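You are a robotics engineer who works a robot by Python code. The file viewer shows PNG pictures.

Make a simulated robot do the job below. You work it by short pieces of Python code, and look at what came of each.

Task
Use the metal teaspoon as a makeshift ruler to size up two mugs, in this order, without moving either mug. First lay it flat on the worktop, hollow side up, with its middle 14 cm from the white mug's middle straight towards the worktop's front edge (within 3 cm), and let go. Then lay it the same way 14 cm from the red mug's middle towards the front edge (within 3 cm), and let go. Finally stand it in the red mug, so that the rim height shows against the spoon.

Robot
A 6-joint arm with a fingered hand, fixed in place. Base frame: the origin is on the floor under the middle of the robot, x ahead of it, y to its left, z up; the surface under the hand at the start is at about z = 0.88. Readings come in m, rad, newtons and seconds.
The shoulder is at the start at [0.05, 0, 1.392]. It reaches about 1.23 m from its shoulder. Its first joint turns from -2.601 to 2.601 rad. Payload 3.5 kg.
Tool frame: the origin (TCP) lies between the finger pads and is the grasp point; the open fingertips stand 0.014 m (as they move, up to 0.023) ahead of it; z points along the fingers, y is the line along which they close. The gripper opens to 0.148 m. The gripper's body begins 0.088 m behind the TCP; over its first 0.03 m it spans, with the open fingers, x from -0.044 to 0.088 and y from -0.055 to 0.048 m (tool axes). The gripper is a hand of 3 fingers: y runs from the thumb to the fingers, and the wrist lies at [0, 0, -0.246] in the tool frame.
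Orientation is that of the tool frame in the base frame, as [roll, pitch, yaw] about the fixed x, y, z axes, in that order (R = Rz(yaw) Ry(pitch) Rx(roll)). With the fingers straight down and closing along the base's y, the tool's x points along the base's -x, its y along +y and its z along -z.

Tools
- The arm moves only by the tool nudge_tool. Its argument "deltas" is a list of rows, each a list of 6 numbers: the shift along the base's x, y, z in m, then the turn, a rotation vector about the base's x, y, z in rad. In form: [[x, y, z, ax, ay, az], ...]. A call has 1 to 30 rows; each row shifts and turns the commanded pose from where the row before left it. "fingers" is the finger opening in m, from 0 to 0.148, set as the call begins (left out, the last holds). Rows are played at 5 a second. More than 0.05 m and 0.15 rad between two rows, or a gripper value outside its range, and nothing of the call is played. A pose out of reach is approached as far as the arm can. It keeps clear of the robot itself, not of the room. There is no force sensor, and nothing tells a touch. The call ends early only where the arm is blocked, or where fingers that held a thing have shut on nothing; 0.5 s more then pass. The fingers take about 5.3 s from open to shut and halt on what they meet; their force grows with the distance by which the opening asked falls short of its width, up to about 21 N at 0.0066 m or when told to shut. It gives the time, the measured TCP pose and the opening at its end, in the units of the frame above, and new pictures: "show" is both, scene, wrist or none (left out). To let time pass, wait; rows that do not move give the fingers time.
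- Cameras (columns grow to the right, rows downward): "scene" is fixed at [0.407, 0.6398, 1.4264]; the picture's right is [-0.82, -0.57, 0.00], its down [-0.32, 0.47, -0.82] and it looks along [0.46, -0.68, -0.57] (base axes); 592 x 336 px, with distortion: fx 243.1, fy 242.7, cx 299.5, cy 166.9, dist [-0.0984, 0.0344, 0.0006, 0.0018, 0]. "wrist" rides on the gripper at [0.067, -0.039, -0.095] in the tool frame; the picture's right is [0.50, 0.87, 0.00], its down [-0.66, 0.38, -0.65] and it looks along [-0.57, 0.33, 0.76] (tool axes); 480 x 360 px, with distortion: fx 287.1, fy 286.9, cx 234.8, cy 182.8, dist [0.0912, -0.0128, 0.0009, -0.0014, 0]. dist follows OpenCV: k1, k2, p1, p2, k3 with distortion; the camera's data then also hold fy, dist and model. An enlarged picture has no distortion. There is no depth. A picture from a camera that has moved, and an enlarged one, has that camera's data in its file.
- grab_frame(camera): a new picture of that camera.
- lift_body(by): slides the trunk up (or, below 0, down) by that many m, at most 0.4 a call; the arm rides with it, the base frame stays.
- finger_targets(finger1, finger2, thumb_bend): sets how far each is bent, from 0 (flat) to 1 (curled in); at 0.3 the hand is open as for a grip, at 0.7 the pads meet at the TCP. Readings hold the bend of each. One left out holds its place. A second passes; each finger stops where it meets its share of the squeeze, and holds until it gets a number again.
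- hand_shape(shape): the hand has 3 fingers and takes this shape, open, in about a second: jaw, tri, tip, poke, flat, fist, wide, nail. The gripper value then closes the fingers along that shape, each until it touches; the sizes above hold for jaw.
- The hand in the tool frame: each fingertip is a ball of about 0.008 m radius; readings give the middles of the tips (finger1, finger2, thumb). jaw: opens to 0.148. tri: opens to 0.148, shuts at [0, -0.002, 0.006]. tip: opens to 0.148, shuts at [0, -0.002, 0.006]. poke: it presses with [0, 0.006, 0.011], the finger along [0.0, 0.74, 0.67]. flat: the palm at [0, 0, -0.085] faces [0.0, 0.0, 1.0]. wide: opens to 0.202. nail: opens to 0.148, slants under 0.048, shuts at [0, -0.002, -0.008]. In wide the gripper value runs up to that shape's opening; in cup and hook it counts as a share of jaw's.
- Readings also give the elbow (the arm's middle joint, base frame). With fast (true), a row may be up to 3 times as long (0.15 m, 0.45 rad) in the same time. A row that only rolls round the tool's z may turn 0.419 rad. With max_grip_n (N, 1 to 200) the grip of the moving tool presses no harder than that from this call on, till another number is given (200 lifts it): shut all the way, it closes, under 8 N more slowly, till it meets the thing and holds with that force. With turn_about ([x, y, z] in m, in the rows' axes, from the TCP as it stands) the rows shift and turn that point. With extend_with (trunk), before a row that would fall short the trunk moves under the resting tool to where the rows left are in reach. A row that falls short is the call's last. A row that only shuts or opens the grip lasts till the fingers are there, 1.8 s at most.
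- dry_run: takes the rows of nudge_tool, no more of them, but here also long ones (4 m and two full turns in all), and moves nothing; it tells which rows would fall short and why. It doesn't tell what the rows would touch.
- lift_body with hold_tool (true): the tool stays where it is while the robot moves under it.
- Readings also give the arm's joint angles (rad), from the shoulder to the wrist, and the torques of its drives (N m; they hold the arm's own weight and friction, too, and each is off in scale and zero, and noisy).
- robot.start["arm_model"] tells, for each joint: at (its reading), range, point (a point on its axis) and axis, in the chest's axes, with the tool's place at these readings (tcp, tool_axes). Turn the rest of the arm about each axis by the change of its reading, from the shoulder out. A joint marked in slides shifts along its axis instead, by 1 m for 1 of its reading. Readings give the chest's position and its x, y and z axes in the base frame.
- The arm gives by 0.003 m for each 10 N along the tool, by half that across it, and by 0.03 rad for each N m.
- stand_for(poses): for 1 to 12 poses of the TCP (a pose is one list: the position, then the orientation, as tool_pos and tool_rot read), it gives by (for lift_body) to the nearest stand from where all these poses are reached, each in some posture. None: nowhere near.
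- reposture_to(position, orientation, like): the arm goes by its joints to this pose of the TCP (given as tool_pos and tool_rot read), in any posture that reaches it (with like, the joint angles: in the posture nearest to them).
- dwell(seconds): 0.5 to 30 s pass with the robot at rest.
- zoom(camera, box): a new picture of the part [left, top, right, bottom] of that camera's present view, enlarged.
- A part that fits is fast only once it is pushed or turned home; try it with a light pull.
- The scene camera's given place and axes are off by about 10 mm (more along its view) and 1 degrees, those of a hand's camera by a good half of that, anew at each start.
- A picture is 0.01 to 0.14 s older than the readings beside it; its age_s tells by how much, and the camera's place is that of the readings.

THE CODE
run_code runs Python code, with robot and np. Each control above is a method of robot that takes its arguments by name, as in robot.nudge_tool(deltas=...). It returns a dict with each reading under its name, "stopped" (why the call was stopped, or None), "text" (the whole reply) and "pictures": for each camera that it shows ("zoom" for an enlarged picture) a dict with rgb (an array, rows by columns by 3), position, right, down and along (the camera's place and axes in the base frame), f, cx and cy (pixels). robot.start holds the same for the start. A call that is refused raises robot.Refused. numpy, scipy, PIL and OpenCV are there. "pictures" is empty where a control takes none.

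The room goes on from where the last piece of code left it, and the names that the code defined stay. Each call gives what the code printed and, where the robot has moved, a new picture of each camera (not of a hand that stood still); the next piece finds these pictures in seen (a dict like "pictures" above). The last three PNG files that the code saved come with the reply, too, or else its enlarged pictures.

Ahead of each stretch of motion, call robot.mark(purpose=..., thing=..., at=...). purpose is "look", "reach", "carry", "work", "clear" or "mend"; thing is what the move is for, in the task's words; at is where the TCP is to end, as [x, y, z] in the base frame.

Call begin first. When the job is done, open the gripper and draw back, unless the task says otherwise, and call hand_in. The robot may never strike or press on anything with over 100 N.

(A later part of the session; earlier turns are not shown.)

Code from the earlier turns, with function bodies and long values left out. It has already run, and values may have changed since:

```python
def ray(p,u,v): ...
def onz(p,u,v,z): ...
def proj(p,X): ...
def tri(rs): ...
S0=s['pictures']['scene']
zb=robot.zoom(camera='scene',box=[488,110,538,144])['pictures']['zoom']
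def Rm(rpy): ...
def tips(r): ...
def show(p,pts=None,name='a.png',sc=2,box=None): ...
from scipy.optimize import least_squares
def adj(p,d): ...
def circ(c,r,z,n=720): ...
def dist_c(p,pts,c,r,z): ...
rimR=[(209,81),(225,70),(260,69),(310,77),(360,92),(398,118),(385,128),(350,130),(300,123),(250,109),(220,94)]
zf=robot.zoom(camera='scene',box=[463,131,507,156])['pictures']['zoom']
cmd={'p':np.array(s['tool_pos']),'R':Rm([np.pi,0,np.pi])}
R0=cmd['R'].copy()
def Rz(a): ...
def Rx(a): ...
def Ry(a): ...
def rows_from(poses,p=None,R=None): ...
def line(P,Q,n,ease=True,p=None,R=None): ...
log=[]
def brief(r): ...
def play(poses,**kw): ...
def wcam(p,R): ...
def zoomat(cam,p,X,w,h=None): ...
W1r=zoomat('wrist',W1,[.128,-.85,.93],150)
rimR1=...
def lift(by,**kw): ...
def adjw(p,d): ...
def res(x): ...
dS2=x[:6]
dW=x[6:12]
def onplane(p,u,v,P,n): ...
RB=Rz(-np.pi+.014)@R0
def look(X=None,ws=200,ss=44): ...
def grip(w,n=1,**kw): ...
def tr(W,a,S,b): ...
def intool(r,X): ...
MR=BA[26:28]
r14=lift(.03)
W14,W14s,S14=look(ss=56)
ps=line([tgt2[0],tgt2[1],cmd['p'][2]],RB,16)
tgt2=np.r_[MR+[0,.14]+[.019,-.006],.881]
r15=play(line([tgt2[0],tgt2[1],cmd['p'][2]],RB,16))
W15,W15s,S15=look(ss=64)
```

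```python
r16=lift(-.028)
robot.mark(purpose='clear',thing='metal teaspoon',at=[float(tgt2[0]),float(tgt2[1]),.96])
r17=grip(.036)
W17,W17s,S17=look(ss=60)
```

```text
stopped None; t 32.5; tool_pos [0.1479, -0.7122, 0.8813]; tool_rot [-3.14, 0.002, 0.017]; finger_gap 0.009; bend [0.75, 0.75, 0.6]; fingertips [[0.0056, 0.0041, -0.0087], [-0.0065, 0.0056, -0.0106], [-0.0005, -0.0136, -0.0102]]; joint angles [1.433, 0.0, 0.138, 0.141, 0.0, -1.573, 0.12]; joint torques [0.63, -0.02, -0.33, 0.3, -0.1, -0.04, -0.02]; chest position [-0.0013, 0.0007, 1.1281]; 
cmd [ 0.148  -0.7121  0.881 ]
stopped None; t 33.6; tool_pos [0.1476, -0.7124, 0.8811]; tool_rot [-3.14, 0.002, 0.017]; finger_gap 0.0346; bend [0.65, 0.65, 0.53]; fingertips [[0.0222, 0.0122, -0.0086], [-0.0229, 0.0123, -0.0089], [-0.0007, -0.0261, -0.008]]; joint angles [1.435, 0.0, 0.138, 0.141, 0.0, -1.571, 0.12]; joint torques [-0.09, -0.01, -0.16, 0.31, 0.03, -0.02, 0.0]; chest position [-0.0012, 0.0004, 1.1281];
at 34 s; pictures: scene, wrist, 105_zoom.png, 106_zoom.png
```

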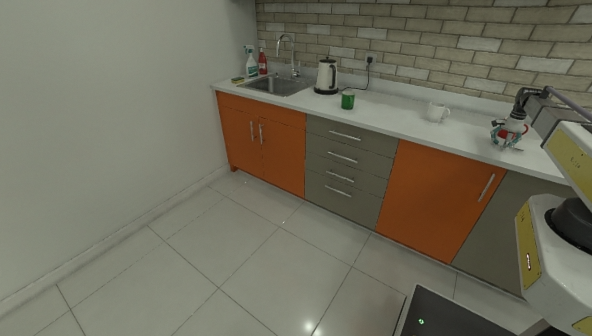

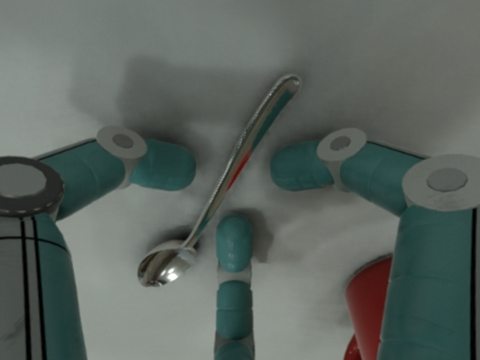

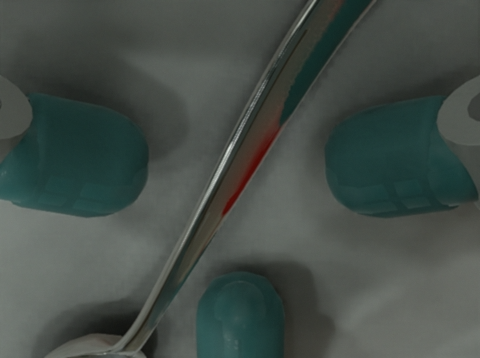

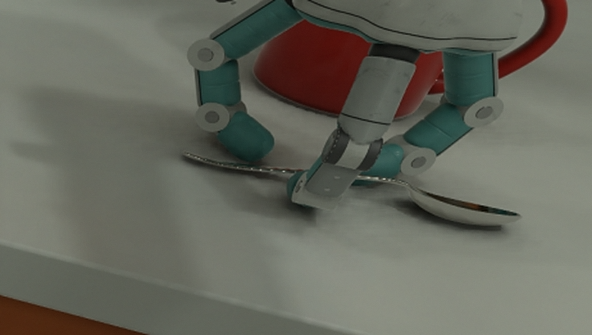

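```python
W17b=robot.grab_frame(camera='wrist')['pictures']['wrist']
W17z=robot.zoom(camera='wrist',box=[120,225,220,300])['pictures']['zoom']
r18=lift(.08)
r=robot.dwell(seconds=1.0);log.append(r)
W18,W18s,S18=look(np.array([.129,-.706,.888]),260,50)
```

```text
stopped None; t 35.1; tool_pos [0.1472, -0.7128, 0.9616]; tool_rot [-3.14, 0.002, 0.017]; finger_gap 0.0349; bend [0.65, 0.65, 0.53]; fingertips [[0.0222, 0.0122, -0.0086], [-0.0229, 0.0123, -0.0089], [-0.0007, -0.0261, -0.008]]; joint angles [1.435, 0.0, 0.138, 0.141, 0.0, -1.571, 0.119]; joint torques [-0.11, -0.01, -0.27, 0.08, 0.02, -0.03, 0.0]; chest position [0.0, -0.0003, 1.2082]; 
cmd [ 0.148  -0.7121  0.961 ]
at 36 s; pictures: scene, wrist, 109_zoom.png, 113_zoom.png, 114_zoom.png
```

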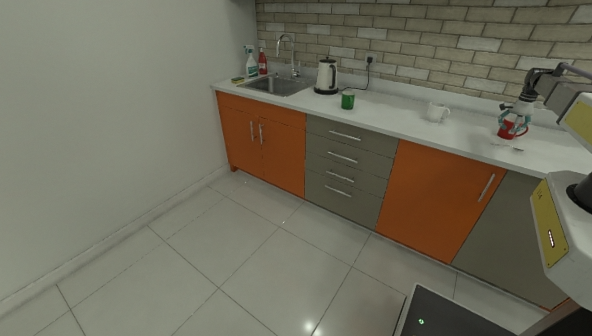

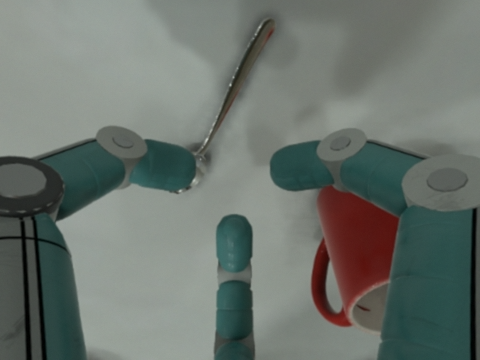

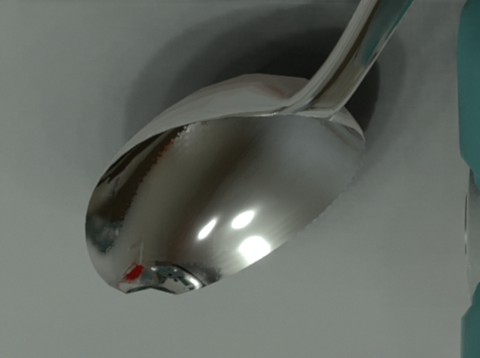

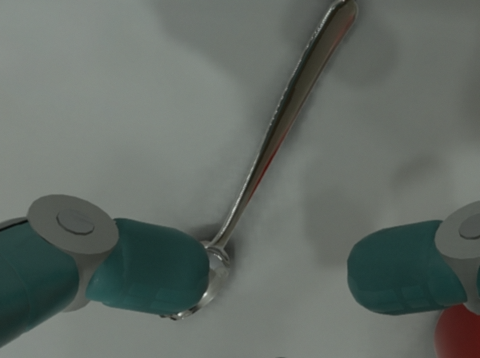

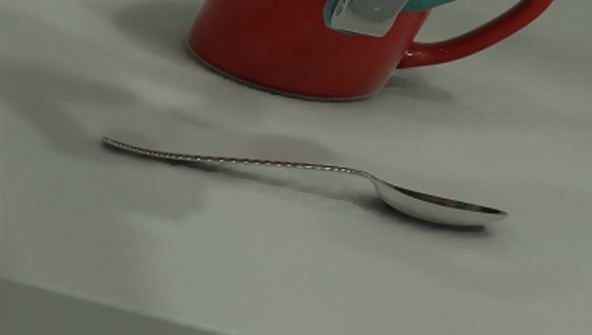

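```python
L=[]
for n,a,b in(('end',(270,19),(104,141)),('neck',(200,154),(375,179)),('tip',(172,193),(508,215))):
    X,e=tr(W18,a,S18,b);print(n,X,np.round(e,4));L.append(X)
print('middle - mug',(L[0]+L[2])[:2]/2-MR)
q=adjw(W18,dW);q17=adjw(W17,dW)
print(onz(q,270,19,.8825),onz(q17,293,75,.8825),onz(q17,186,248,.8925))
Sb=zoomat('scene',adj(S0,dS2),(L[1]+L[2])/2,24)
show(Sb,None,'a.png')
show(zf,None,'b.png',5,[350,140,530,230])
show(W18,proj(q,np.r_[circ(MR,.0395,.974,40),circ(MR,.037,.881,40)]),'c.png')
```

```text
end [ 0.1976 -0.7058  0.8818] [0.0002 0.0002]
neck [ 0.1051 -0.7095  0.8909] [0. 0.]
tip [ 0.0597 -0.7071  0.8898] [0.0005 0.0005]
middle - mug [-0.0004  0.1396]
[ 0.1974 -0.7056  0.8825] [ 0.198  -0.7052  0.8825] [ 0.1086 -0.7088  0.8925]
at 36 s; pictures: a.png, b.png, c.png
```

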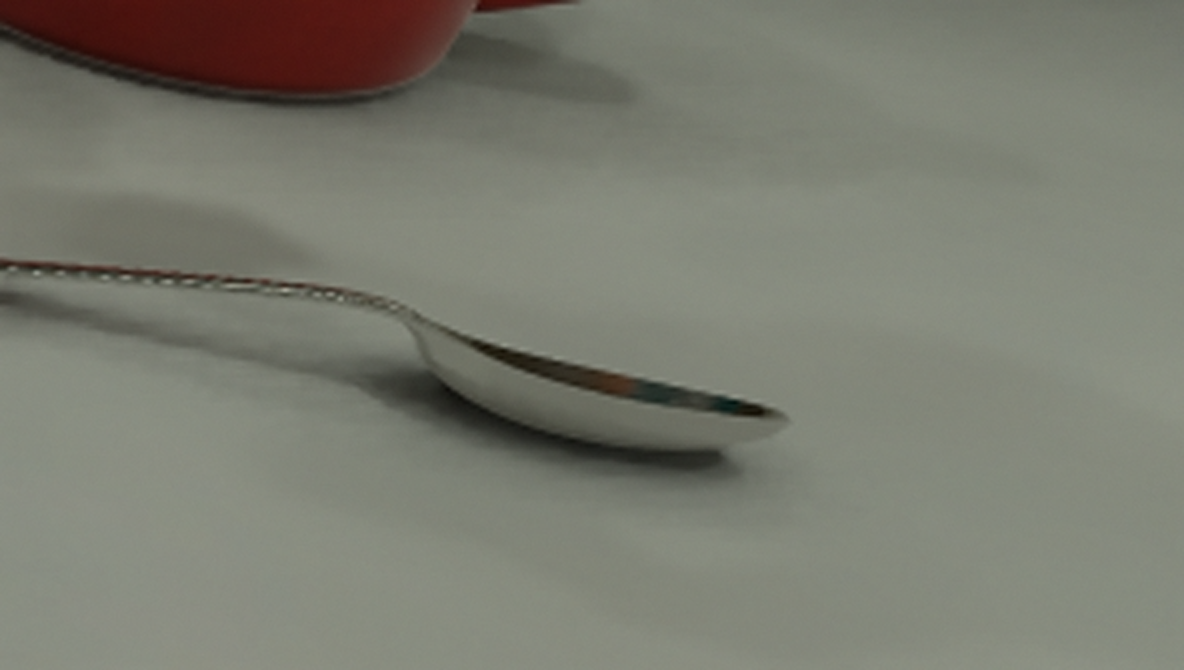

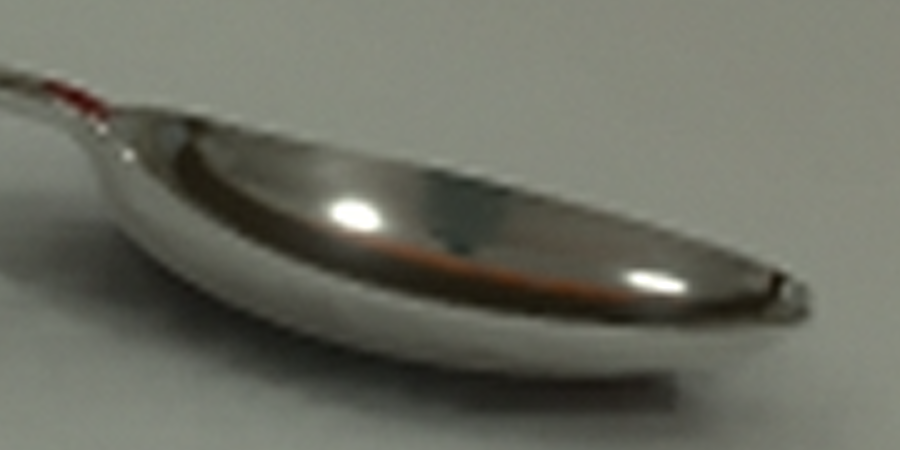

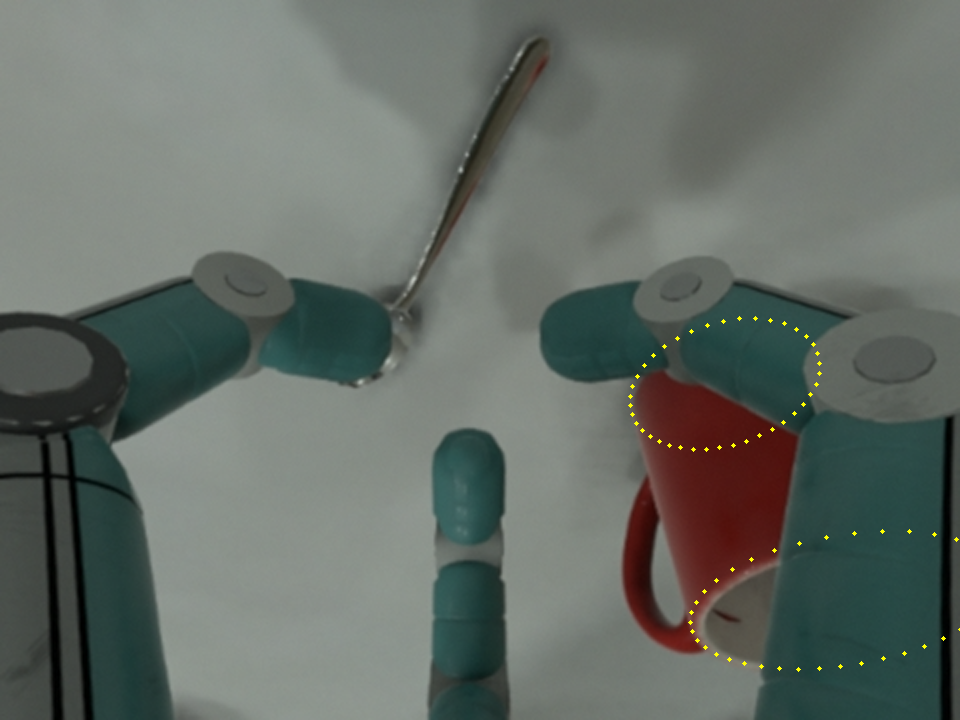

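```python
q=adjw(W17s,dW)
A,B=onz(q,270,68,.884),onz(q,324,71,.882);print(A,B)
yc=(A[1]+B[1])/2;print(yc)
assert abs(yc+.706)<.003
Pt=np.array([.1757,yc+.0025-.0261,cmd['p'][2]])
robot.mark(purpose='mend',thing='metal teaspoon',at=[float(Pt[0]),float(Pt[1]),.882])
r19=play(line(Pt,RB,3))
r20=lift(.8818-cmd['p'][2])
W20,W20s,S20=look(np.array([.14,-.706,.888]),260,50)
```

```text
[ 0.1744 -0.7021  0.884 ] [ 0.1773 -0.7104  0.882 ]
-0.7062843729668358
stopped None; t 37.1; tool_pos [0.1748, -0.7301, 0.9611]; tool_rot [-3.138, 0.004, 0.017]; finger_gap 0.0349; bend [0.65, 0.65, 0.53]; fingertips [[0.0222, 0.0122, -0.0086], [-0.0229, 0.0123, -0.0089], [-0.0007, -0.0261, -0.008]]; joint angles [1.4, 0.0, 0.148, 0.152, -0.002, -1.573, 0.154]; joint torques [-0.03, -0.01, -0.52, -0.34, 0.07, 0.03, 0.03]; chest position [0.0001, -0.0004, 1.2083]; 
cmd [ 0.1757 -0.7299  0.961 ]
stopped None; t 38.5; tool_pos [0.1754, -0.7294, 0.8838]; tool_rot [-3.138, 0.002, 0.017]; finger_gap 0.0352; bend [0.65, 0.65, 0.53]; fingertips [[0.0222, 0.0122, -0.0086], [-0.0229, 0.0123, -0.0089], [0.0006, -0.0267, -0.0089]]; joint angles [1.4, 0.0, 0.148, 0.152, 0.0, -1.573, 0.154]; joint torques [0.23, -0.02, 0.14, 0.21, -0.05, 0.05, -0.01]; chest position [-0.0015, -0.0001, 1.1288]; 
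cmd [ 0.1757 -0.7299  0.8818]
at 39 s; pictures: scene, wrist, 120_zoom.png, 121_zoom.png
```

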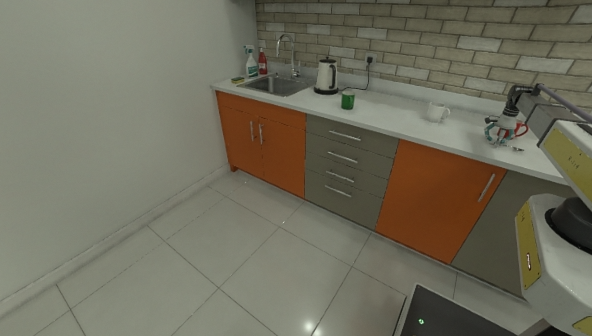

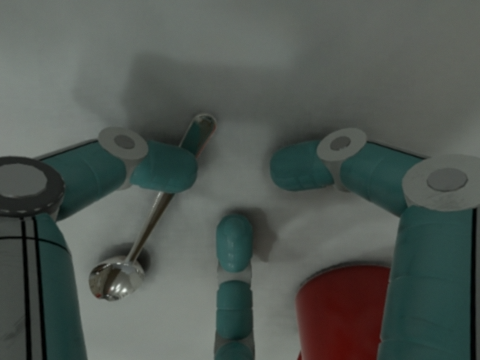

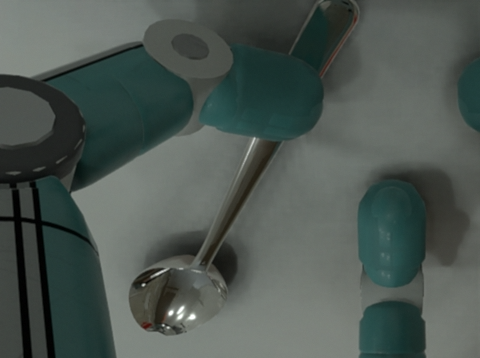

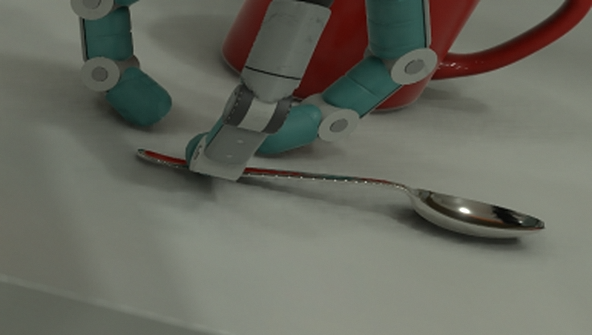

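```python
robot.mark(purpose='clear',thing='metal teaspoon',at=[float(Pt[0]),float(Pt[1]),.96])
r21=lift(.078)
r=robot.dwell(seconds=1.0);log.append(r)
W21,W21s,S21=look(np.array([.129,-.706,.888]),260,50)
```

```text
stopped None; t 40.0; tool_pos [0.1752, -0.7283, 0.9608]; tool_rot [-3.14, 0.002, 0.017]; finger_gap 0.0359; bend [0.65, 0.65, 0.53]; fingertips [[0.0222, 0.0122, -0.0086], [-0.0229, 0.0123, -0.0089], [0.0001, -0.0263, -0.0082]]; joint angles [1.4, 0.0, 0.148, 0.152, 0.0, -1.571, 0.154]; joint torques [-0.38, -0.02, -0.18, 0.26, 0.04, -0.04, 0.03]; chest position [-0.001, -0.0009, 1.2055]; 
cmd [ 0.1757 -0.7299  0.9598]
at 41 s; pictures: scene, wrist, 126_zoom.png, 127_zoom.png
```

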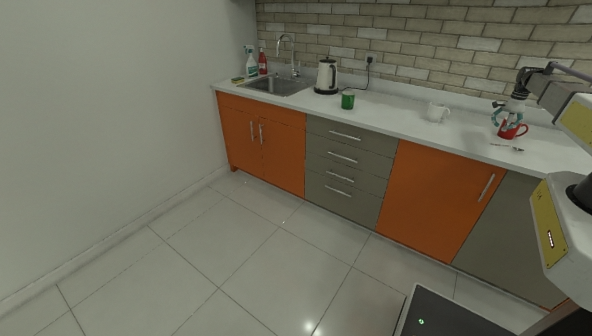

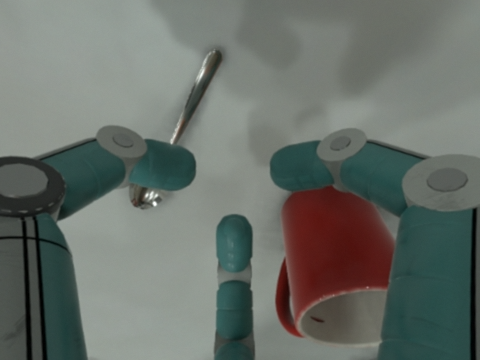

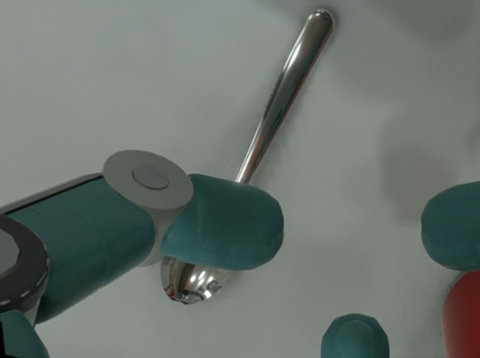

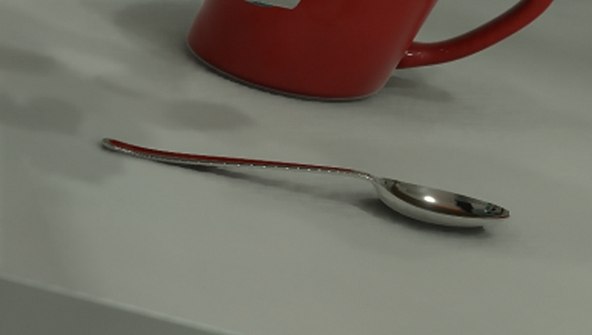

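```python
L=[]
for n,a,b in(('end',(216,49),(102,143)),('tip',(142,208),(510,214))):
    X,e=tr(W21,a,S21,b);print(n,X,np.round(e,4));L.append(X)
print('middle - mug',(L[0]+L[1])[:2]/2-MR)
q=adjw(W20,dW);print(onz(q,207,114,.8825),onz(q,129,261,.892),onz(q,106,300,.8905))
q=adjw(W21s,dW);print(onz(q,286,66,.883),onz(q,310,72,.883))
for n,a,b in(('distal',(291,161),(254,133)),('mid',(379,185),(234,73))):
    X,e=tr(W14,a,S14,b);t=intool(r14,X);print(n,np.round(e,4),t,'rho',t[:2]@[.866,.5],'lat',t[:2]@[.5,-.866])
for n,a,b in(('distal',(291,161),(246,137)),('mid',(379,185),(228,79))):
    X,e=tr(W15,a,S15,b);t=intool(r15,X);print(n,np.round(e,4),t,'rho',t[:2]@[.866,.5],'lat',t[:2]@[.5,-.866])
W21m=robot.zoom(camera='wrist',box=[250,180,490-10,352])['pictures']['zoom']
show(W21m,proj(adjw(W21m,dW),np.r_[circ(MR,.0395,.974,60),circ(MR,.037,.881,40)]),'a.png')
Sh=robot.zoom(camera='scene',box=[470,55,592,160])['pictures']['zoom'];show(Sh,None,'b.png')
```

```text
end [ 0.1986 -0.7038  0.8814] [0.0002 0.0002]
tip [ 0.0601 -0.709   0.8882] [0.0013 0.0013]
middle - mug [0.0003 0.1397]
[ 0.199  -0.7048  0.8825] [ 0.1101 -0.7066  0.892 ] [ 0.0631 -0.7076  0.8905]
[ 0.1782 -0.7018  0.883 ] [ 0.1804 -0.7094  0.883 ]
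distal [0.0018 0.0018] [ 0.0289  0.0067 -0.0136] rho 0.028366912703050688 lat 0.008591285740344337
mid [0.0015 0.0015] [ 0.0475  0.0156 -0.04  ] rho 0.04897672380930924 lat 0.010227392582110495
distal [0. 0.] [ 0.0297  0.0035 -0.0135] rho 0.027495895610108435 lat 0.011870233246094014
mid [0.0001 0.0001] [ 0.0486  0.0109 -0.0409] rho 0.04757076979489638 lat 0.01484176391545272
at 41 s; pictures: a.png, b.png
```

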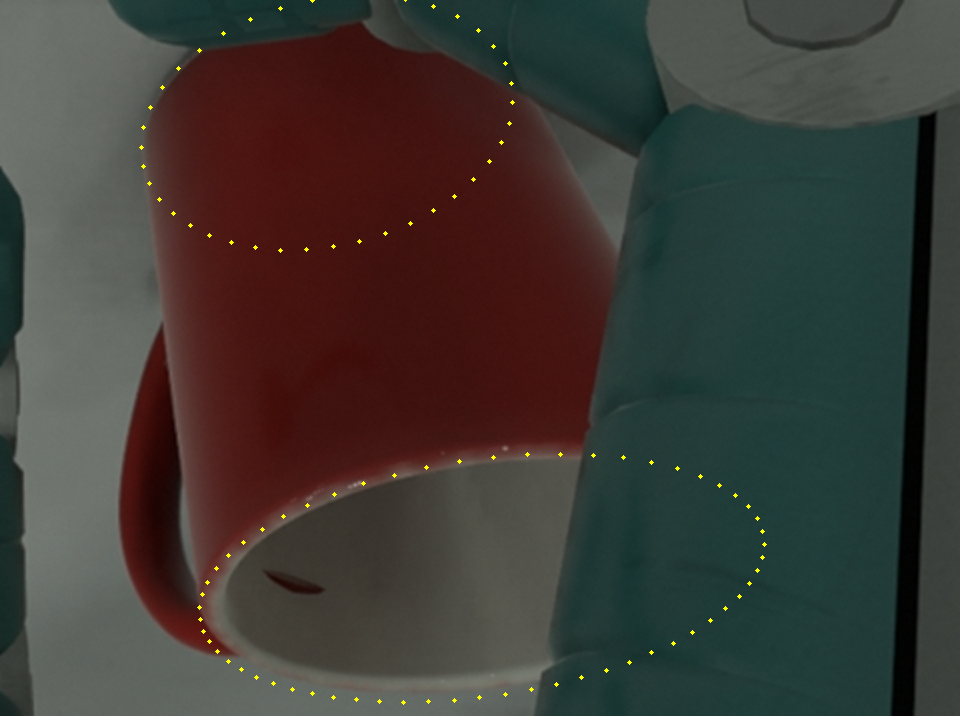

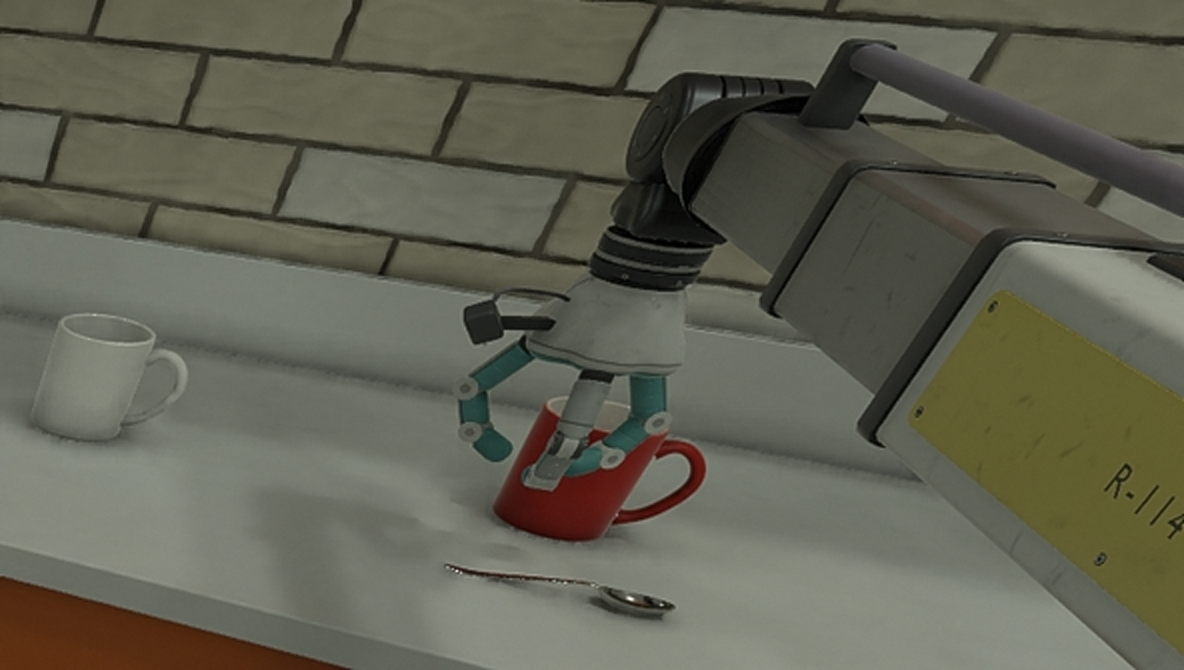

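```python
Pg=np.array([.1762,-.7056-.0052,cmd['p'][2]])
robot.mark(purpose='reach',thing='metal teaspoon',at=[float(Pg[0]),float(Pg[1]),.879])
r22=play(line(Pg,RB,2))
r23=lift(.8785-cmd['p'][2])
W23=robot.grab_frame(camera='wrist')['pictures']['wrist']
r24=grip(0,max_grip_n=5)
W24,W24s,S24=look(ss=64)
```

```text
stopped None; t 41.8; tool_pos [0.1758, -0.7108, 0.9597]; tool_rot [-3.14, 0.002, 0.017]; finger_gap 0.0359; bend [0.65, 0.65, 0.53]; fingertips [[0.0222, 0.0122, -0.0086], [-0.0229, 0.0123, -0.0089], [0.0001, -0.0263, -0.0082]]; joint angles [1.395, 0.0, 0.138, 0.141, 0.0, -1.571, 0.159]; joint torques [0.43, -0.02, 0.44, 0.52, 0.04, -0.09, -0.04]; chest position [-0.001, -0.0008, 1.2055]; 
cmd [ 0.1762 -0.7108  0.9598]
stopped None; t 43.3; tool_pos [0.1766, -0.7085, 0.8792]; tool_rot [-3.14, 0.002, 0.017]; finger_gap 0.0366; bend [0.65, 0.65, 0.53]; fingertips [[0.0216, 0.0135, -0.0093], [-0.0223, 0.0129, -0.0095], [-0.0001, -0.0265, -0.0087]]; joint angles [1.395, 0.0, 0.138, 0.143, 0.0, -1.571, 0.159]; joint torques [0.13, -0.01, 0.18, 0.23, 0.03, -0.06, -0.01]; chest position [0.0005, -0.0005, 1.1241]; 
cmd [ 0.1762 -0.7108  0.8785]
stopped None; t 45.6; tool_pos [0.1769, -0.709, 0.8792]; tool_rot [-3.14, 0.002, 0.017]; finger_gap 0.0082; bend [0.74, 0.74, 0.59]; fingertips [[0.0065, 0.0037, -0.0094], [-0.0071, 0.0052, -0.0089], [-0.0002, -0.0148, -0.0093]]; joint angles [1.395, 0.0, 0.138, 0.143, 0.0, -1.571, 0.159]; joint torques [0.23, -0.02, -1.46, -1.61, -0.11, -0.33, 0.01]; chest position [0.0005, -0.0004, 1.124];
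at 46 s; pictures: scene, wrist, 136_zoom.png, 137_zoom.png
```

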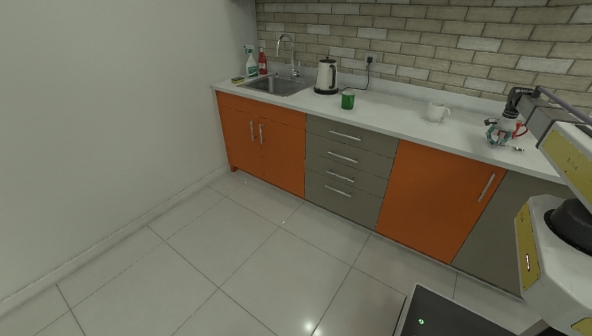

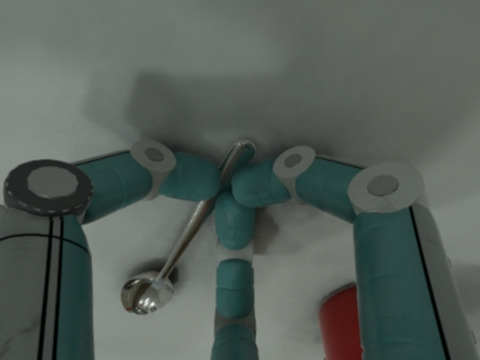

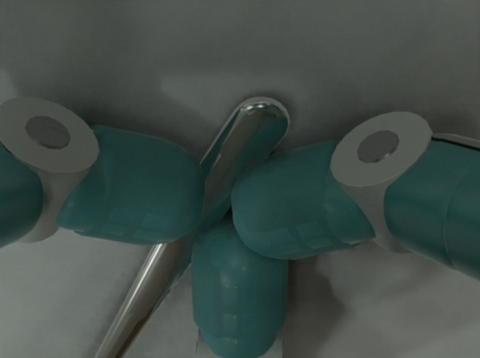

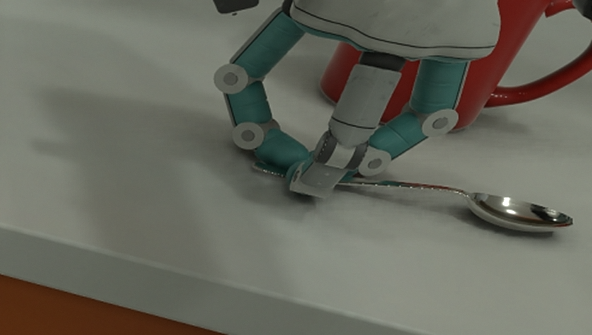

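```python
robot.mark(purpose='carry',thing='metal teaspoon',at=[.129,-.846,1.0])
r25=lift(.02)
W25,W25s,S25=look(ss=64)
```

```text
stopped None; t 46.5; tool_pos [0.1769, -0.7085, 0.8987]; tool_rot [-3.14, 0.002, 0.017]; finger_gap 0.0078; bend [0.74, 0.74, 0.59]; fingertips [[0.0071, 0.0044, -0.0084], [-0.0079, 0.0045, -0.0079], [-0.0002, -0.0148, -0.0093]]; joint angles [1.395, 0.0, 0.138, 0.141, 0.0, -1.571, 0.159]; joint torques [0.09, -0.02, -0.28, -0.23, 0.03, -0.03, 0.0]; chest position [0.0011, 0.0006, 1.1452]; 
cmd [ 0.1762 -0.7108  0.8985]
at 47 s; pictures: scene, wrist, 141_zoom.png, 142_zoom.png
```

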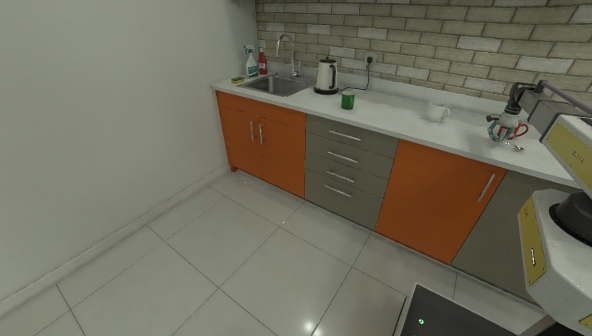

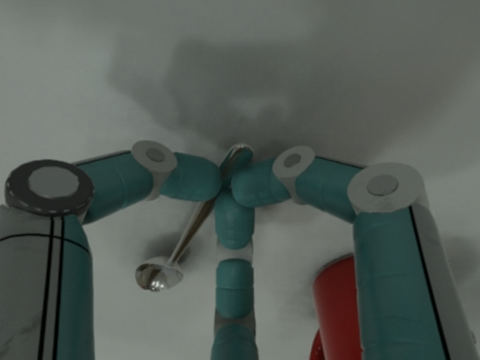

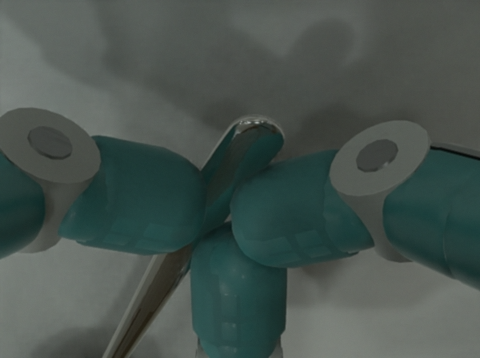

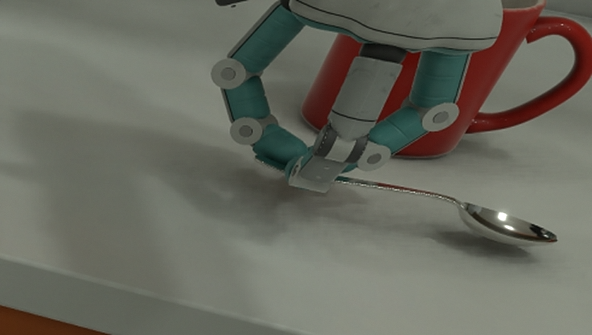

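```python
for n,a,b in(('neck',(169,264),(463,205)),('tip',(153,290),(556,239))):
    X,e=tr(W25,a,S25,b);print(n,X,np.round(e,4),intool(r25,X))
```

```text
neck [ 0.1035 -0.7087  0.9006] [0.0006 0.0006] [-0.0734 -0.0011 -0.0017]
tip [ 0.0592 -0.7142  0.892 ] [0.0002 0.0002] [-0.1177  0.0037  0.0069]
at 47 s; pictures: none, as the robot has not moved
```

```python
r26=lift(.05)
W26,W26s,S26=look(np.array([.14,-.71,.95]),240,56)
```

```text
stopped None; t 47.5; tool_pos [0.1758, -0.7099, 0.9503]; tool_rot [-3.14, 0.002, 0.017]; finger_gap 0.0078; bend [0.74, 0.74, 0.59]; fingertips [[0.0071, 0.0044, -0.0084], [-0.0079, 0.0045, -0.0079], [-0.0002, -0.0148, -0.0093]]; joint angles [1.395, 0.0, 0.138, 0.143, 0.0, -1.571, 0.159]; joint torques [0.11, -0.01, -0.27, 0.36, 0.01, -0.03, 0.0]; chest position [-0.0006, 0.0004, 1.1958]; 
cmd [ 0.1762 -0.7108  0.9485]
at 48 s; pictures: scene, wrist, 146_zoom.png, 147_zoom.png
```

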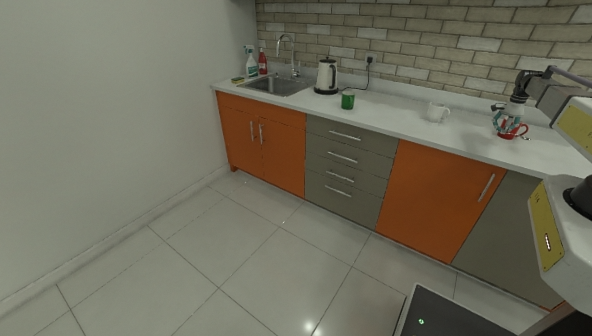

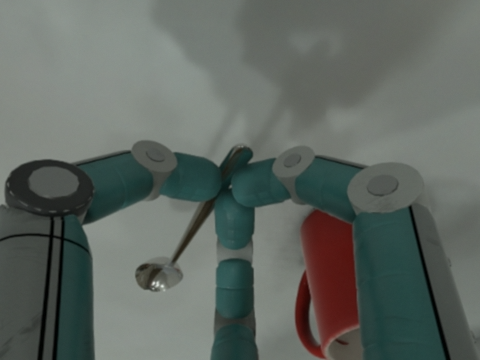

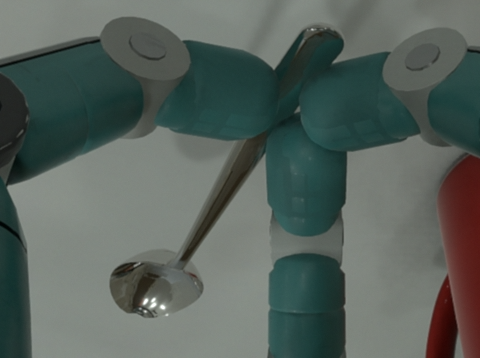

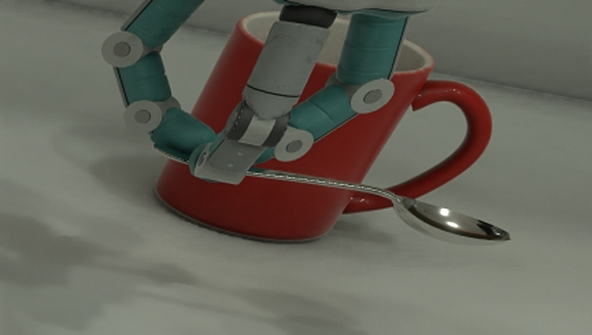

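```python
for n,a,b in(('neck',(178,265),(396,199)),('tip',(147,317),(510,236))):
    X,e=tr(W26s,a,S26,b);print(n,X,np.round(e,4),intool(r26,X))
rim21=np.array([(203,600),(225,550),(280,508),(350,477),(430,455),(505,445),(570,444),(235,655),(300,679),(380,690),(460,688),(530,676)])/2
q1=adjw(W21m,dW);q2=adj(zb,dS2);q3=adjw(W1r,dW)
g=least_squares(lambda x:np.r_[dist_c(q1,rim21,x[:2],x[2],x[3])/3,dist_c(q2,rimR,x[:2],x[2],x[3])/4,dist_c(q3,rimR1,x[:2],x[2],x[3])/5],[.129,-.846,.039,.974],diff_step=1e-3);print(g.x,g.cost)
MR2=g.x[:2];RZ=g.x[3]
def seg(P,n=8): return np.concatenate([np.linspace(P[i],P[i+1],n) for i in range(len(P)-1)])
prof=np.array([[.008,-.009],[.028,-.015],[.048,-.041],[.036,-.09]])
def fing(d,off=0): return seg(np.array([[d[0]*(r+off*w),d[1]*(r+off*w),z] for (r,z),w in zip(prof,(1,1,.8,0))]))
FP=np.r_[fing((-.866,.5)),fing((.866,.5)),fing((0,-1),.007)]
SP=seg(np.array([[.022,-.005,-.004],[0,-.004,-.001],[-.02,-.003,0],[-.065,-.001,-.003],[-.073,-.001,-.001]]))
a=np.linspace(0,2*np.pi,16,endpoint=False)
SP=np.r_[SP,np.c_[-.0955+.0225*np.cos(a),.001-.002*np.cos(a)+.015*np.sin(a),.003-.004*np.cos(a)],[[-.085,0,.011],[-.098,.001,.015],[-.11,.002,.014]]]
def Rfin(al,be=0,az=0): return Rz(az)@Rx(-(np.pi/2-al))@Rz(-1.5*np.pi)@R0@Rz(be)
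def walld(P):
    r=np.hypot(P[:,0],P[:,1]);zc=np.minimum(P[:,2],.973);rc=.037-(.973-zc)*.03
    return np.hypot(r-rc,P[:,2]-zc)-.002
for al in(5,10,15,20,25,30,35):
  for be in(-20,-10,0,10):
    R=Rfin(np.radians(al),np.radians(be));F=FP@R.T;Sp=SP@R.T;best=None
    for dx in np.arange(-.024,.025,.004):
      for dy in np.arange(-.032,.033,.004):
        zb_=None
        for z in np.arange(1.10,.98,-.002):
            o=np.array([dx,dy,z]);Q=Sp+o
            if walld(F+o).min()<.010+.004 or walld(Q).min()<.005 or (np.hypot(Q[:,0],Q[:,1])[Q[:,2]<.973]>.035).any():break
            zb_=z
        if zb_ and(best is None or zb_<best[2]):best=(dx,dy,zb_)
    print(al,be,np.round(best,3),'tip z',round(best[2]+Sp[:,2].min(),3))
```

```text
neck [ 0.1043 -0.7086  0.9517] [0.0001 0.0001] [-0.0715 -0.0025 -0.0012]
tip [ 0.059  -0.7146  0.9438] [0.0003 0.0003] [-0.1168  0.0027  0.0068]
[ 0.1292 -0.8468  0.0395  0.9726] 3.8217551397224168
5 -20 [0.024 0.004 1.014] tip z 0.904
5 -10 [0.012 0.012 1.014] tip z 0.898
5 0 [-0.008  0.008  1.016] tip z 0.898
5 10 [-0.024  0.008  1.014] tip z 0.897
10 -20 [ 0.024 -0.02   1.01 ] tip z 0.9
10 -10 [0.012 0.004 1.014] tip z 0.899
10 0 [-0.008  0.     1.016] tip z 0.899
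10 10 [-0.024 -0.004  1.016] tip z 0.9
15 -20 [ 0.024 -0.028  1.004] tip z 0.896
15 -10 [ 0.016 -0.032  1.008] tip z 0.894
15 0 [ 0.012 -0.032  1.012] tip z 0.896
15 10 [-0.024 -0.008  1.014] tip z 0.899
20 -20 [ 0.024 -0.032  0.998] tip z 0.892
20 -10 [ 0.016 -0.032  1.004] tip z 0.893
20 0 [ 0.008 -0.032  1.01 ] tip z 0.897
20 10 [-0.024 -0.016  1.012] tip z 0.9
25 -20 [ 0.024 -0.032  0.996] tip z 0.893
25 -10 [ 0.024 -0.032  0.998] tip z 0.89
25 0 [ 0.012 -0.032  1.006] tip z 0.896
25 10 [-0.024 -0.028  1.01 ] tip z 0.901
30 -20 [ 0.024 -0.032  1.044] tip z 0.945
30 -10 [ 0.02  -0.032  0.996] tip z 0.892
30 0 [ 0.004 -0.032  1.004] tip z 0.898
30 10 [-0.024 -0.032  1.006] tip z 0.901
35 -20 [-0.024 -0.032  1.068] tip z 0.974
35 -10 [ 0.02  -0.032  1.034] tip z 0.935
35 0 [-0.024 -0.016  1.074] tip z 0.973
35 10 [-0.016 -0.032  1.052] tip z 0.952
at 48 s; pictures: none, as the robot has not moved
```

```python
def sm(t,a,b,k=.5):
    t=np.clip((t-a)/(b-a),0,1);return (1-k)*t+k*(3*t*t-2*t**3)
AL=np.radians(20);BE=np.radians(-11);LW=.2457
WZ=cmd['p'][2]+LW
Pe=MR2+[.015,-.028]
ps=[];N=30
for i in range(1,N+1):
    t=i/N
    yaw=.014+(-np.pi/2-.014)*sm(t,0,.6);th=(np.pi/2-AL)*sm(t,.05,.76);be=BE*sm(t,.55,.95)
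    R=Rz(yaw)@Ry(-th)@Rz(-np.pi)@R0@Rz(be)
    xy=cmd['p'][:2]+(Pe-cmd['p'][:2])*np.array([sm(t,.3,1,1),sm(t,.42,1,1)])
    ps.append((np.r_[xy,WZ+LW*R[2,2]],R))
print(np.abs(ps[-1][1]-Rfin(AL,BE)).max())
def mugd(P):
    r=np.maximum(np.hypot(*(P[:,:2]-MR2).T)-.04,0);return np.hypot(r,np.maximum(P[:,2]-.975,0)).min()
for (p,R),row in zip(ps,rows_from(ps)):
    Sp=p+SP@R.T;print(p,'wrist',(p-LW*R[:,2])[:2],'low',round(Sp[:,2].min(),3),'mug',round(mugd(Sp),3),round(mugd(p+FP@R.T),3),round(np.linalg.norm(row[3:]),3))
print(robot.dry_run(deltas=rows_from(ps))['text'])
print('tip',ps[-1][0]+ps[-1][1]@[-.117,.003,.007])
```

```text
2.0865367673337432e-16
[ 0.1762 -0.7108  0.9485] wrist [ 0.1762 -0.7108] low 0.933 mug 0.091 0.075 0.051
[ 0.1762 -0.7108  0.9485] wrist [ 0.1725 -0.7104] low 0.932 mug 0.097 0.078 0.066
[ 0.1762 -0.7108  0.9488] wrist [ 0.1637 -0.7086] low 0.929 mug 0.103 0.081 0.084
[ 0.1762 -0.7108  0.9496] wrist [ 0.1537 -0.7048] low 0.925 mug 0.107 0.085 0.096
[ 0.1762 -0.7108  0.9511] wrist [ 0.143  -0.6985] low 0.921 mug 0.108 0.087 0.106
[ 0.1762 -0.7108  0.9534] wrist [ 0.1325 -0.6894] low 0.918 mug 0.107 0.084 0.114
[ 0.1762 -0.7108  0.9567] wrist [ 0.1229 -0.6774] low 0.915 mug 0.106 0.082 0.121
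[ 0.1762 -0.7108  0.9612] wrist [ 0.1151 -0.6625] low 0.913 mug 0.104 0.083 0.125
[ 0.1762 -0.7108  0.9669] wrist [ 0.1099 -0.6454] low 0.912 mug 0.102 0.084 0.128
[ 0.176  -0.7108  0.9738] wrist [ 0.1075 -0.6265] low 0.913 mug 0.1 0.087 0.13
[ 0.1754 -0.7108  0.982 ] wrist [ 0.1081 -0.6068] low 0.914 mug 0.1 0.09 0.129
[ 0.1744 -0.7108  0.9914] wrist [ 0.1116 -0.5871] low 0.918 mug 0.102 0.095 0.127
[ 0.1732 -0.7111  1.0019] wrist [ 0.1179 -0.5685] low 0.922 mug 0.105 0.102 0.123
[ 0.1716 -0.7138  1.0132] wrist [ 0.1263 -0.5539] low 0.928 mug 0.107 0.108 0.117
[ 0.1699 -0.7193  1.0252] wrist [ 0.136  -0.5442] low 0.935 mug 0.109 0.112 0.11
[ 0.1679 -0.7271  1.0376] wrist [ 0.1461 -0.5391] low 0.942 mug 0.108 0.114 0.101
[ 0.1658 -0.737   1.0501] wrist [ 0.1556 -0.5382] low 0.95 mug 0.106 0.113 0.089
[ 0.1636 -0.7484  1.0625] wrist [ 0.1636 -0.541 ] low 0.959 mug 0.099 0.113 0.076
[ 0.1613 -0.761   1.0744] wrist [ 0.1613 -0.5465] low 0.968 mug 0.084 0.112 0.058
[ 0.1591 -0.7745  1.0855] wrist [ 0.1591 -0.5542] low 0.977 mug 0.067 0.112 0.054
[ 0.1568 -0.7886  1.0956] wrist [ 0.1568 -0.5635] low 0.985 mug 0.052 0.113 0.049
[ 0.1546 -0.8027  1.1043] wrist [ 0.1546 -0.574 ] low 0.993 mug 0.039 0.117 0.043
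[ 0.1525 -0.8165  1.1102] wrist [ 0.1525 -0.5856] low 0.998 mug 0.032 0.119 0.032
[ 0.1506 -0.8297  1.1102] wrist [ 0.1506 -0.5988] low 0.998 mug 0.025 0.117 0.02
[ 0.1488 -0.8419  1.1102] wrist [ 0.1488 -0.6111] low 0.998 mug 0.023 0.115 0.019
[ 0.1472 -0.8528  1.1102] wrist [ 0.1472 -0.6219] low 0.999 mug 0.024 0.114 0.017
[ 0.146  -0.8618  1.1102] wrist [ 0.146 -0.631] low 0.999 mug 0.024 0.115 0.015
[ 0.145  -0.8688  1.1102] wrist [ 0.145  -0.6379] low 0.999 mug 0.024 0.115 0.012
[ 0.1444 -0.8732  1.1102] wrist [ 0.1444 -0.6423] low 0.999 mug 0.024 0.115 0.004
[ 0.1442 -0.8748  1.1102] wrist [ 0.1442 -0.6439] low 0.999 mug 0.024 0.115 0.0
every row is in reach
fingertips at the last pose, as now bent (base frame): [[0.142, -0.868, 1.121], [0.139, -0.863, 1.108], [0.159, -0.864, 1.111]]
tip [ 0.1189 -0.8423  1.0004]
at 48 s; pictures: scene, wrist
```

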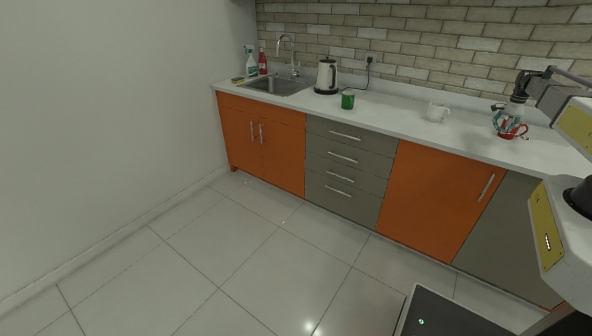

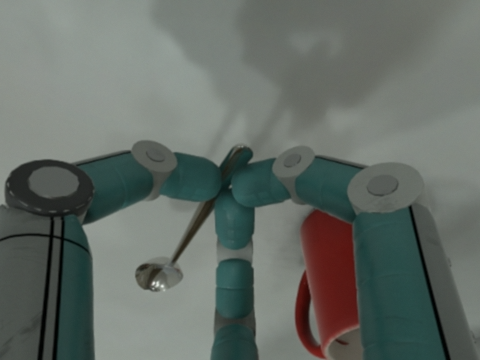

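```python
robot.mark(purpose='carry',thing='metal teaspoon',at=[float(Pe[0]),float(Pe[1]),1.004])
r27=play(ps)
W27,W27s,S27=look(np.array([.129,-.846,1.02]),260,80)
```

```text
stopped None; t 53.8; tool_pos [0.1441, -0.873, 1.1106]; tool_rot [2.664, -1.175, -1.058]; finger_gap 0.0078; bend [0.74, 0.74, 0.59]; fingertips [[0.0071, 0.0044, -0.0084], [-0.0079, 0.0045, -0.0079], [-0.0002, -0.0148, -0.0093]]; joint angles [1.426, 0.0, 0.103, 0.106, -0.379, -0.379, 1.784]; joint torques [0.21, -0.02, -0.13, 0.21, -0.23, 0.76, 0.07]; chest position [-0.0005, 0.0003, 1.1954]; 
cmd [ 0.1442 -0.8748  1.1102]
at 54 s; pictures: scene, wrist, 153_zoom.png, 154_zoom.png
```

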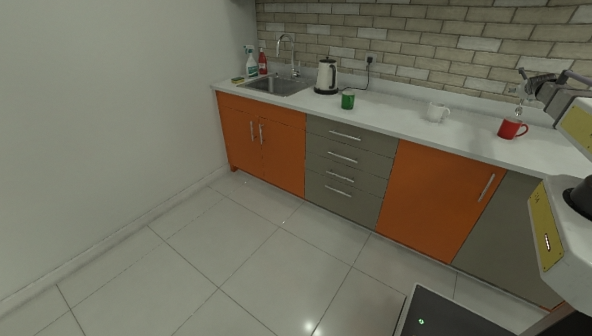

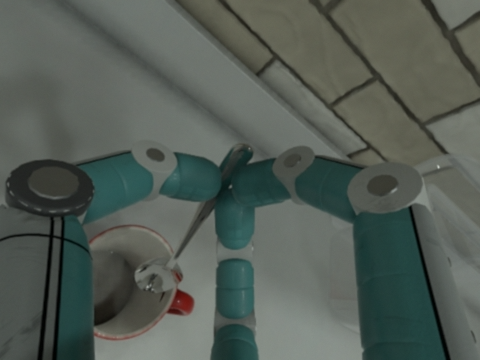

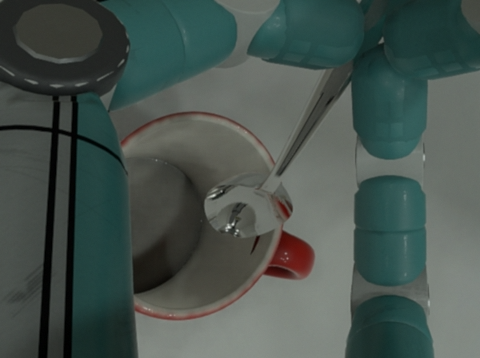

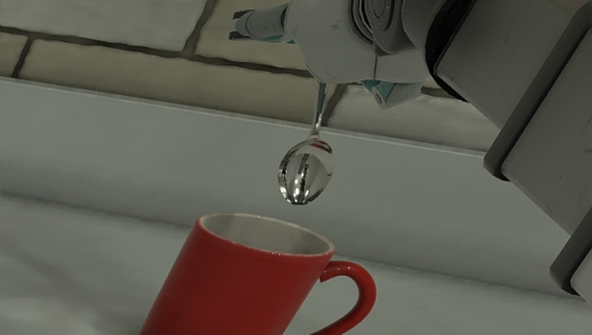

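```python
for n,a,b in(('neck',(265,189),(315,137)),('tip',(237,236),(299,204))):
    X,e=tr(W27s,a,S27,b);print(n,X,np.round(e,4),intool(r27,X))
q=adjw(W27s,dW)
rim27=[(125,138),(150,121),(190,111),(230,118),(262,143),(280,240),(255,284),(220,310),(180,320),(140,314)]
g=least_squares(lambda x:np.r_[dist_c(q,rim27,x[:2],x[2],.974)],[.129,-.846,.039],diff_step=1e-3);print(g.x,g.cost)
g=least_squares(lambda x:np.r_[dist_c(q,rim27,x[:2],x[2],x[3])/2,dist_c(q1,rim21,x[:2],x[2],x[3])/3,dist_c(q2,rimR,x[:2],x[2],x[3])/4,dist_c(q3,rimR1,x[:2],x[2],x[3])/5],[.129,-.846,.039,.974],diff_step=1e-3);print(g.x,g.cost)
fl=[(135,158),(160,159),(185,175),(200,205),(198,240),(180,268),(150,289)]
c=g.x[:2]
g2=least_squares(lambda x:dist_c(q,fl,c,x[0],x[1]),[.033,.888],diff_step=1e-3);print('floor',g2.x,g2.cost)
R=Rm(r27['tool_rot']);p=np.array(r27['tool_pos'])
show(W27s,proj(q,np.r_[circ(MR2,.0395,.974,40),p+SP@R.T]),'a.png')
show(S27,proj(adj(S27,dS2),np.r_[circ(MR2,.0395,.974,40),p+SP@R.T,p+FP[:24]@R.T]),'b.png')
for dz in(-.05,-.08,-.095,-.1,-.105,-.11,-.115):
    o=p+[0,0,dz]-[*c,0];print(dz,'finger',round(walld(o+FP@R.T).min()-.01,4),'spoon',round(walld(o+SP@R.T).min(),4),'tip',round((o+SP@R.T)[:,2].min(),4))
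```

```text
neck [ 0.1318 -0.8473  1.0445] [0.0001 0.0001] [-0.072  -0.0013 -0.0015]
tip [ 0.1202 -0.84    1.0012] [0.002 0.002] [-0.1166  0.0019  0.0064]
[ 0.1279 -0.8488  0.0397] 0.7582408942741874
[ 0.1278 -0.849   0.04    0.9716] 7.419810854348462
floor [0.0331 0.8889] 1.0989385343053857
-0.05 finger 0.0558 spoon 0.0152 tip 0.9499
-0.08 finger 0.026 spoon 0.0143 tip 0.9199
-0.095 finger 0.0114 spoon 0.0139 tip 0.9049
-0.1 finger 0.0066 spoon 0.0137 tip 0.8999
-0.105 finger 0.002 spoon 0.0136 tip 0.8949
-0.11 finger -0.0023 spoon 0.0134 tip 0.8899
-0.115 finger -0.0057 spoon 0.0123 tip 0.8849
at 54 s; pictures: a.png, b.png
```

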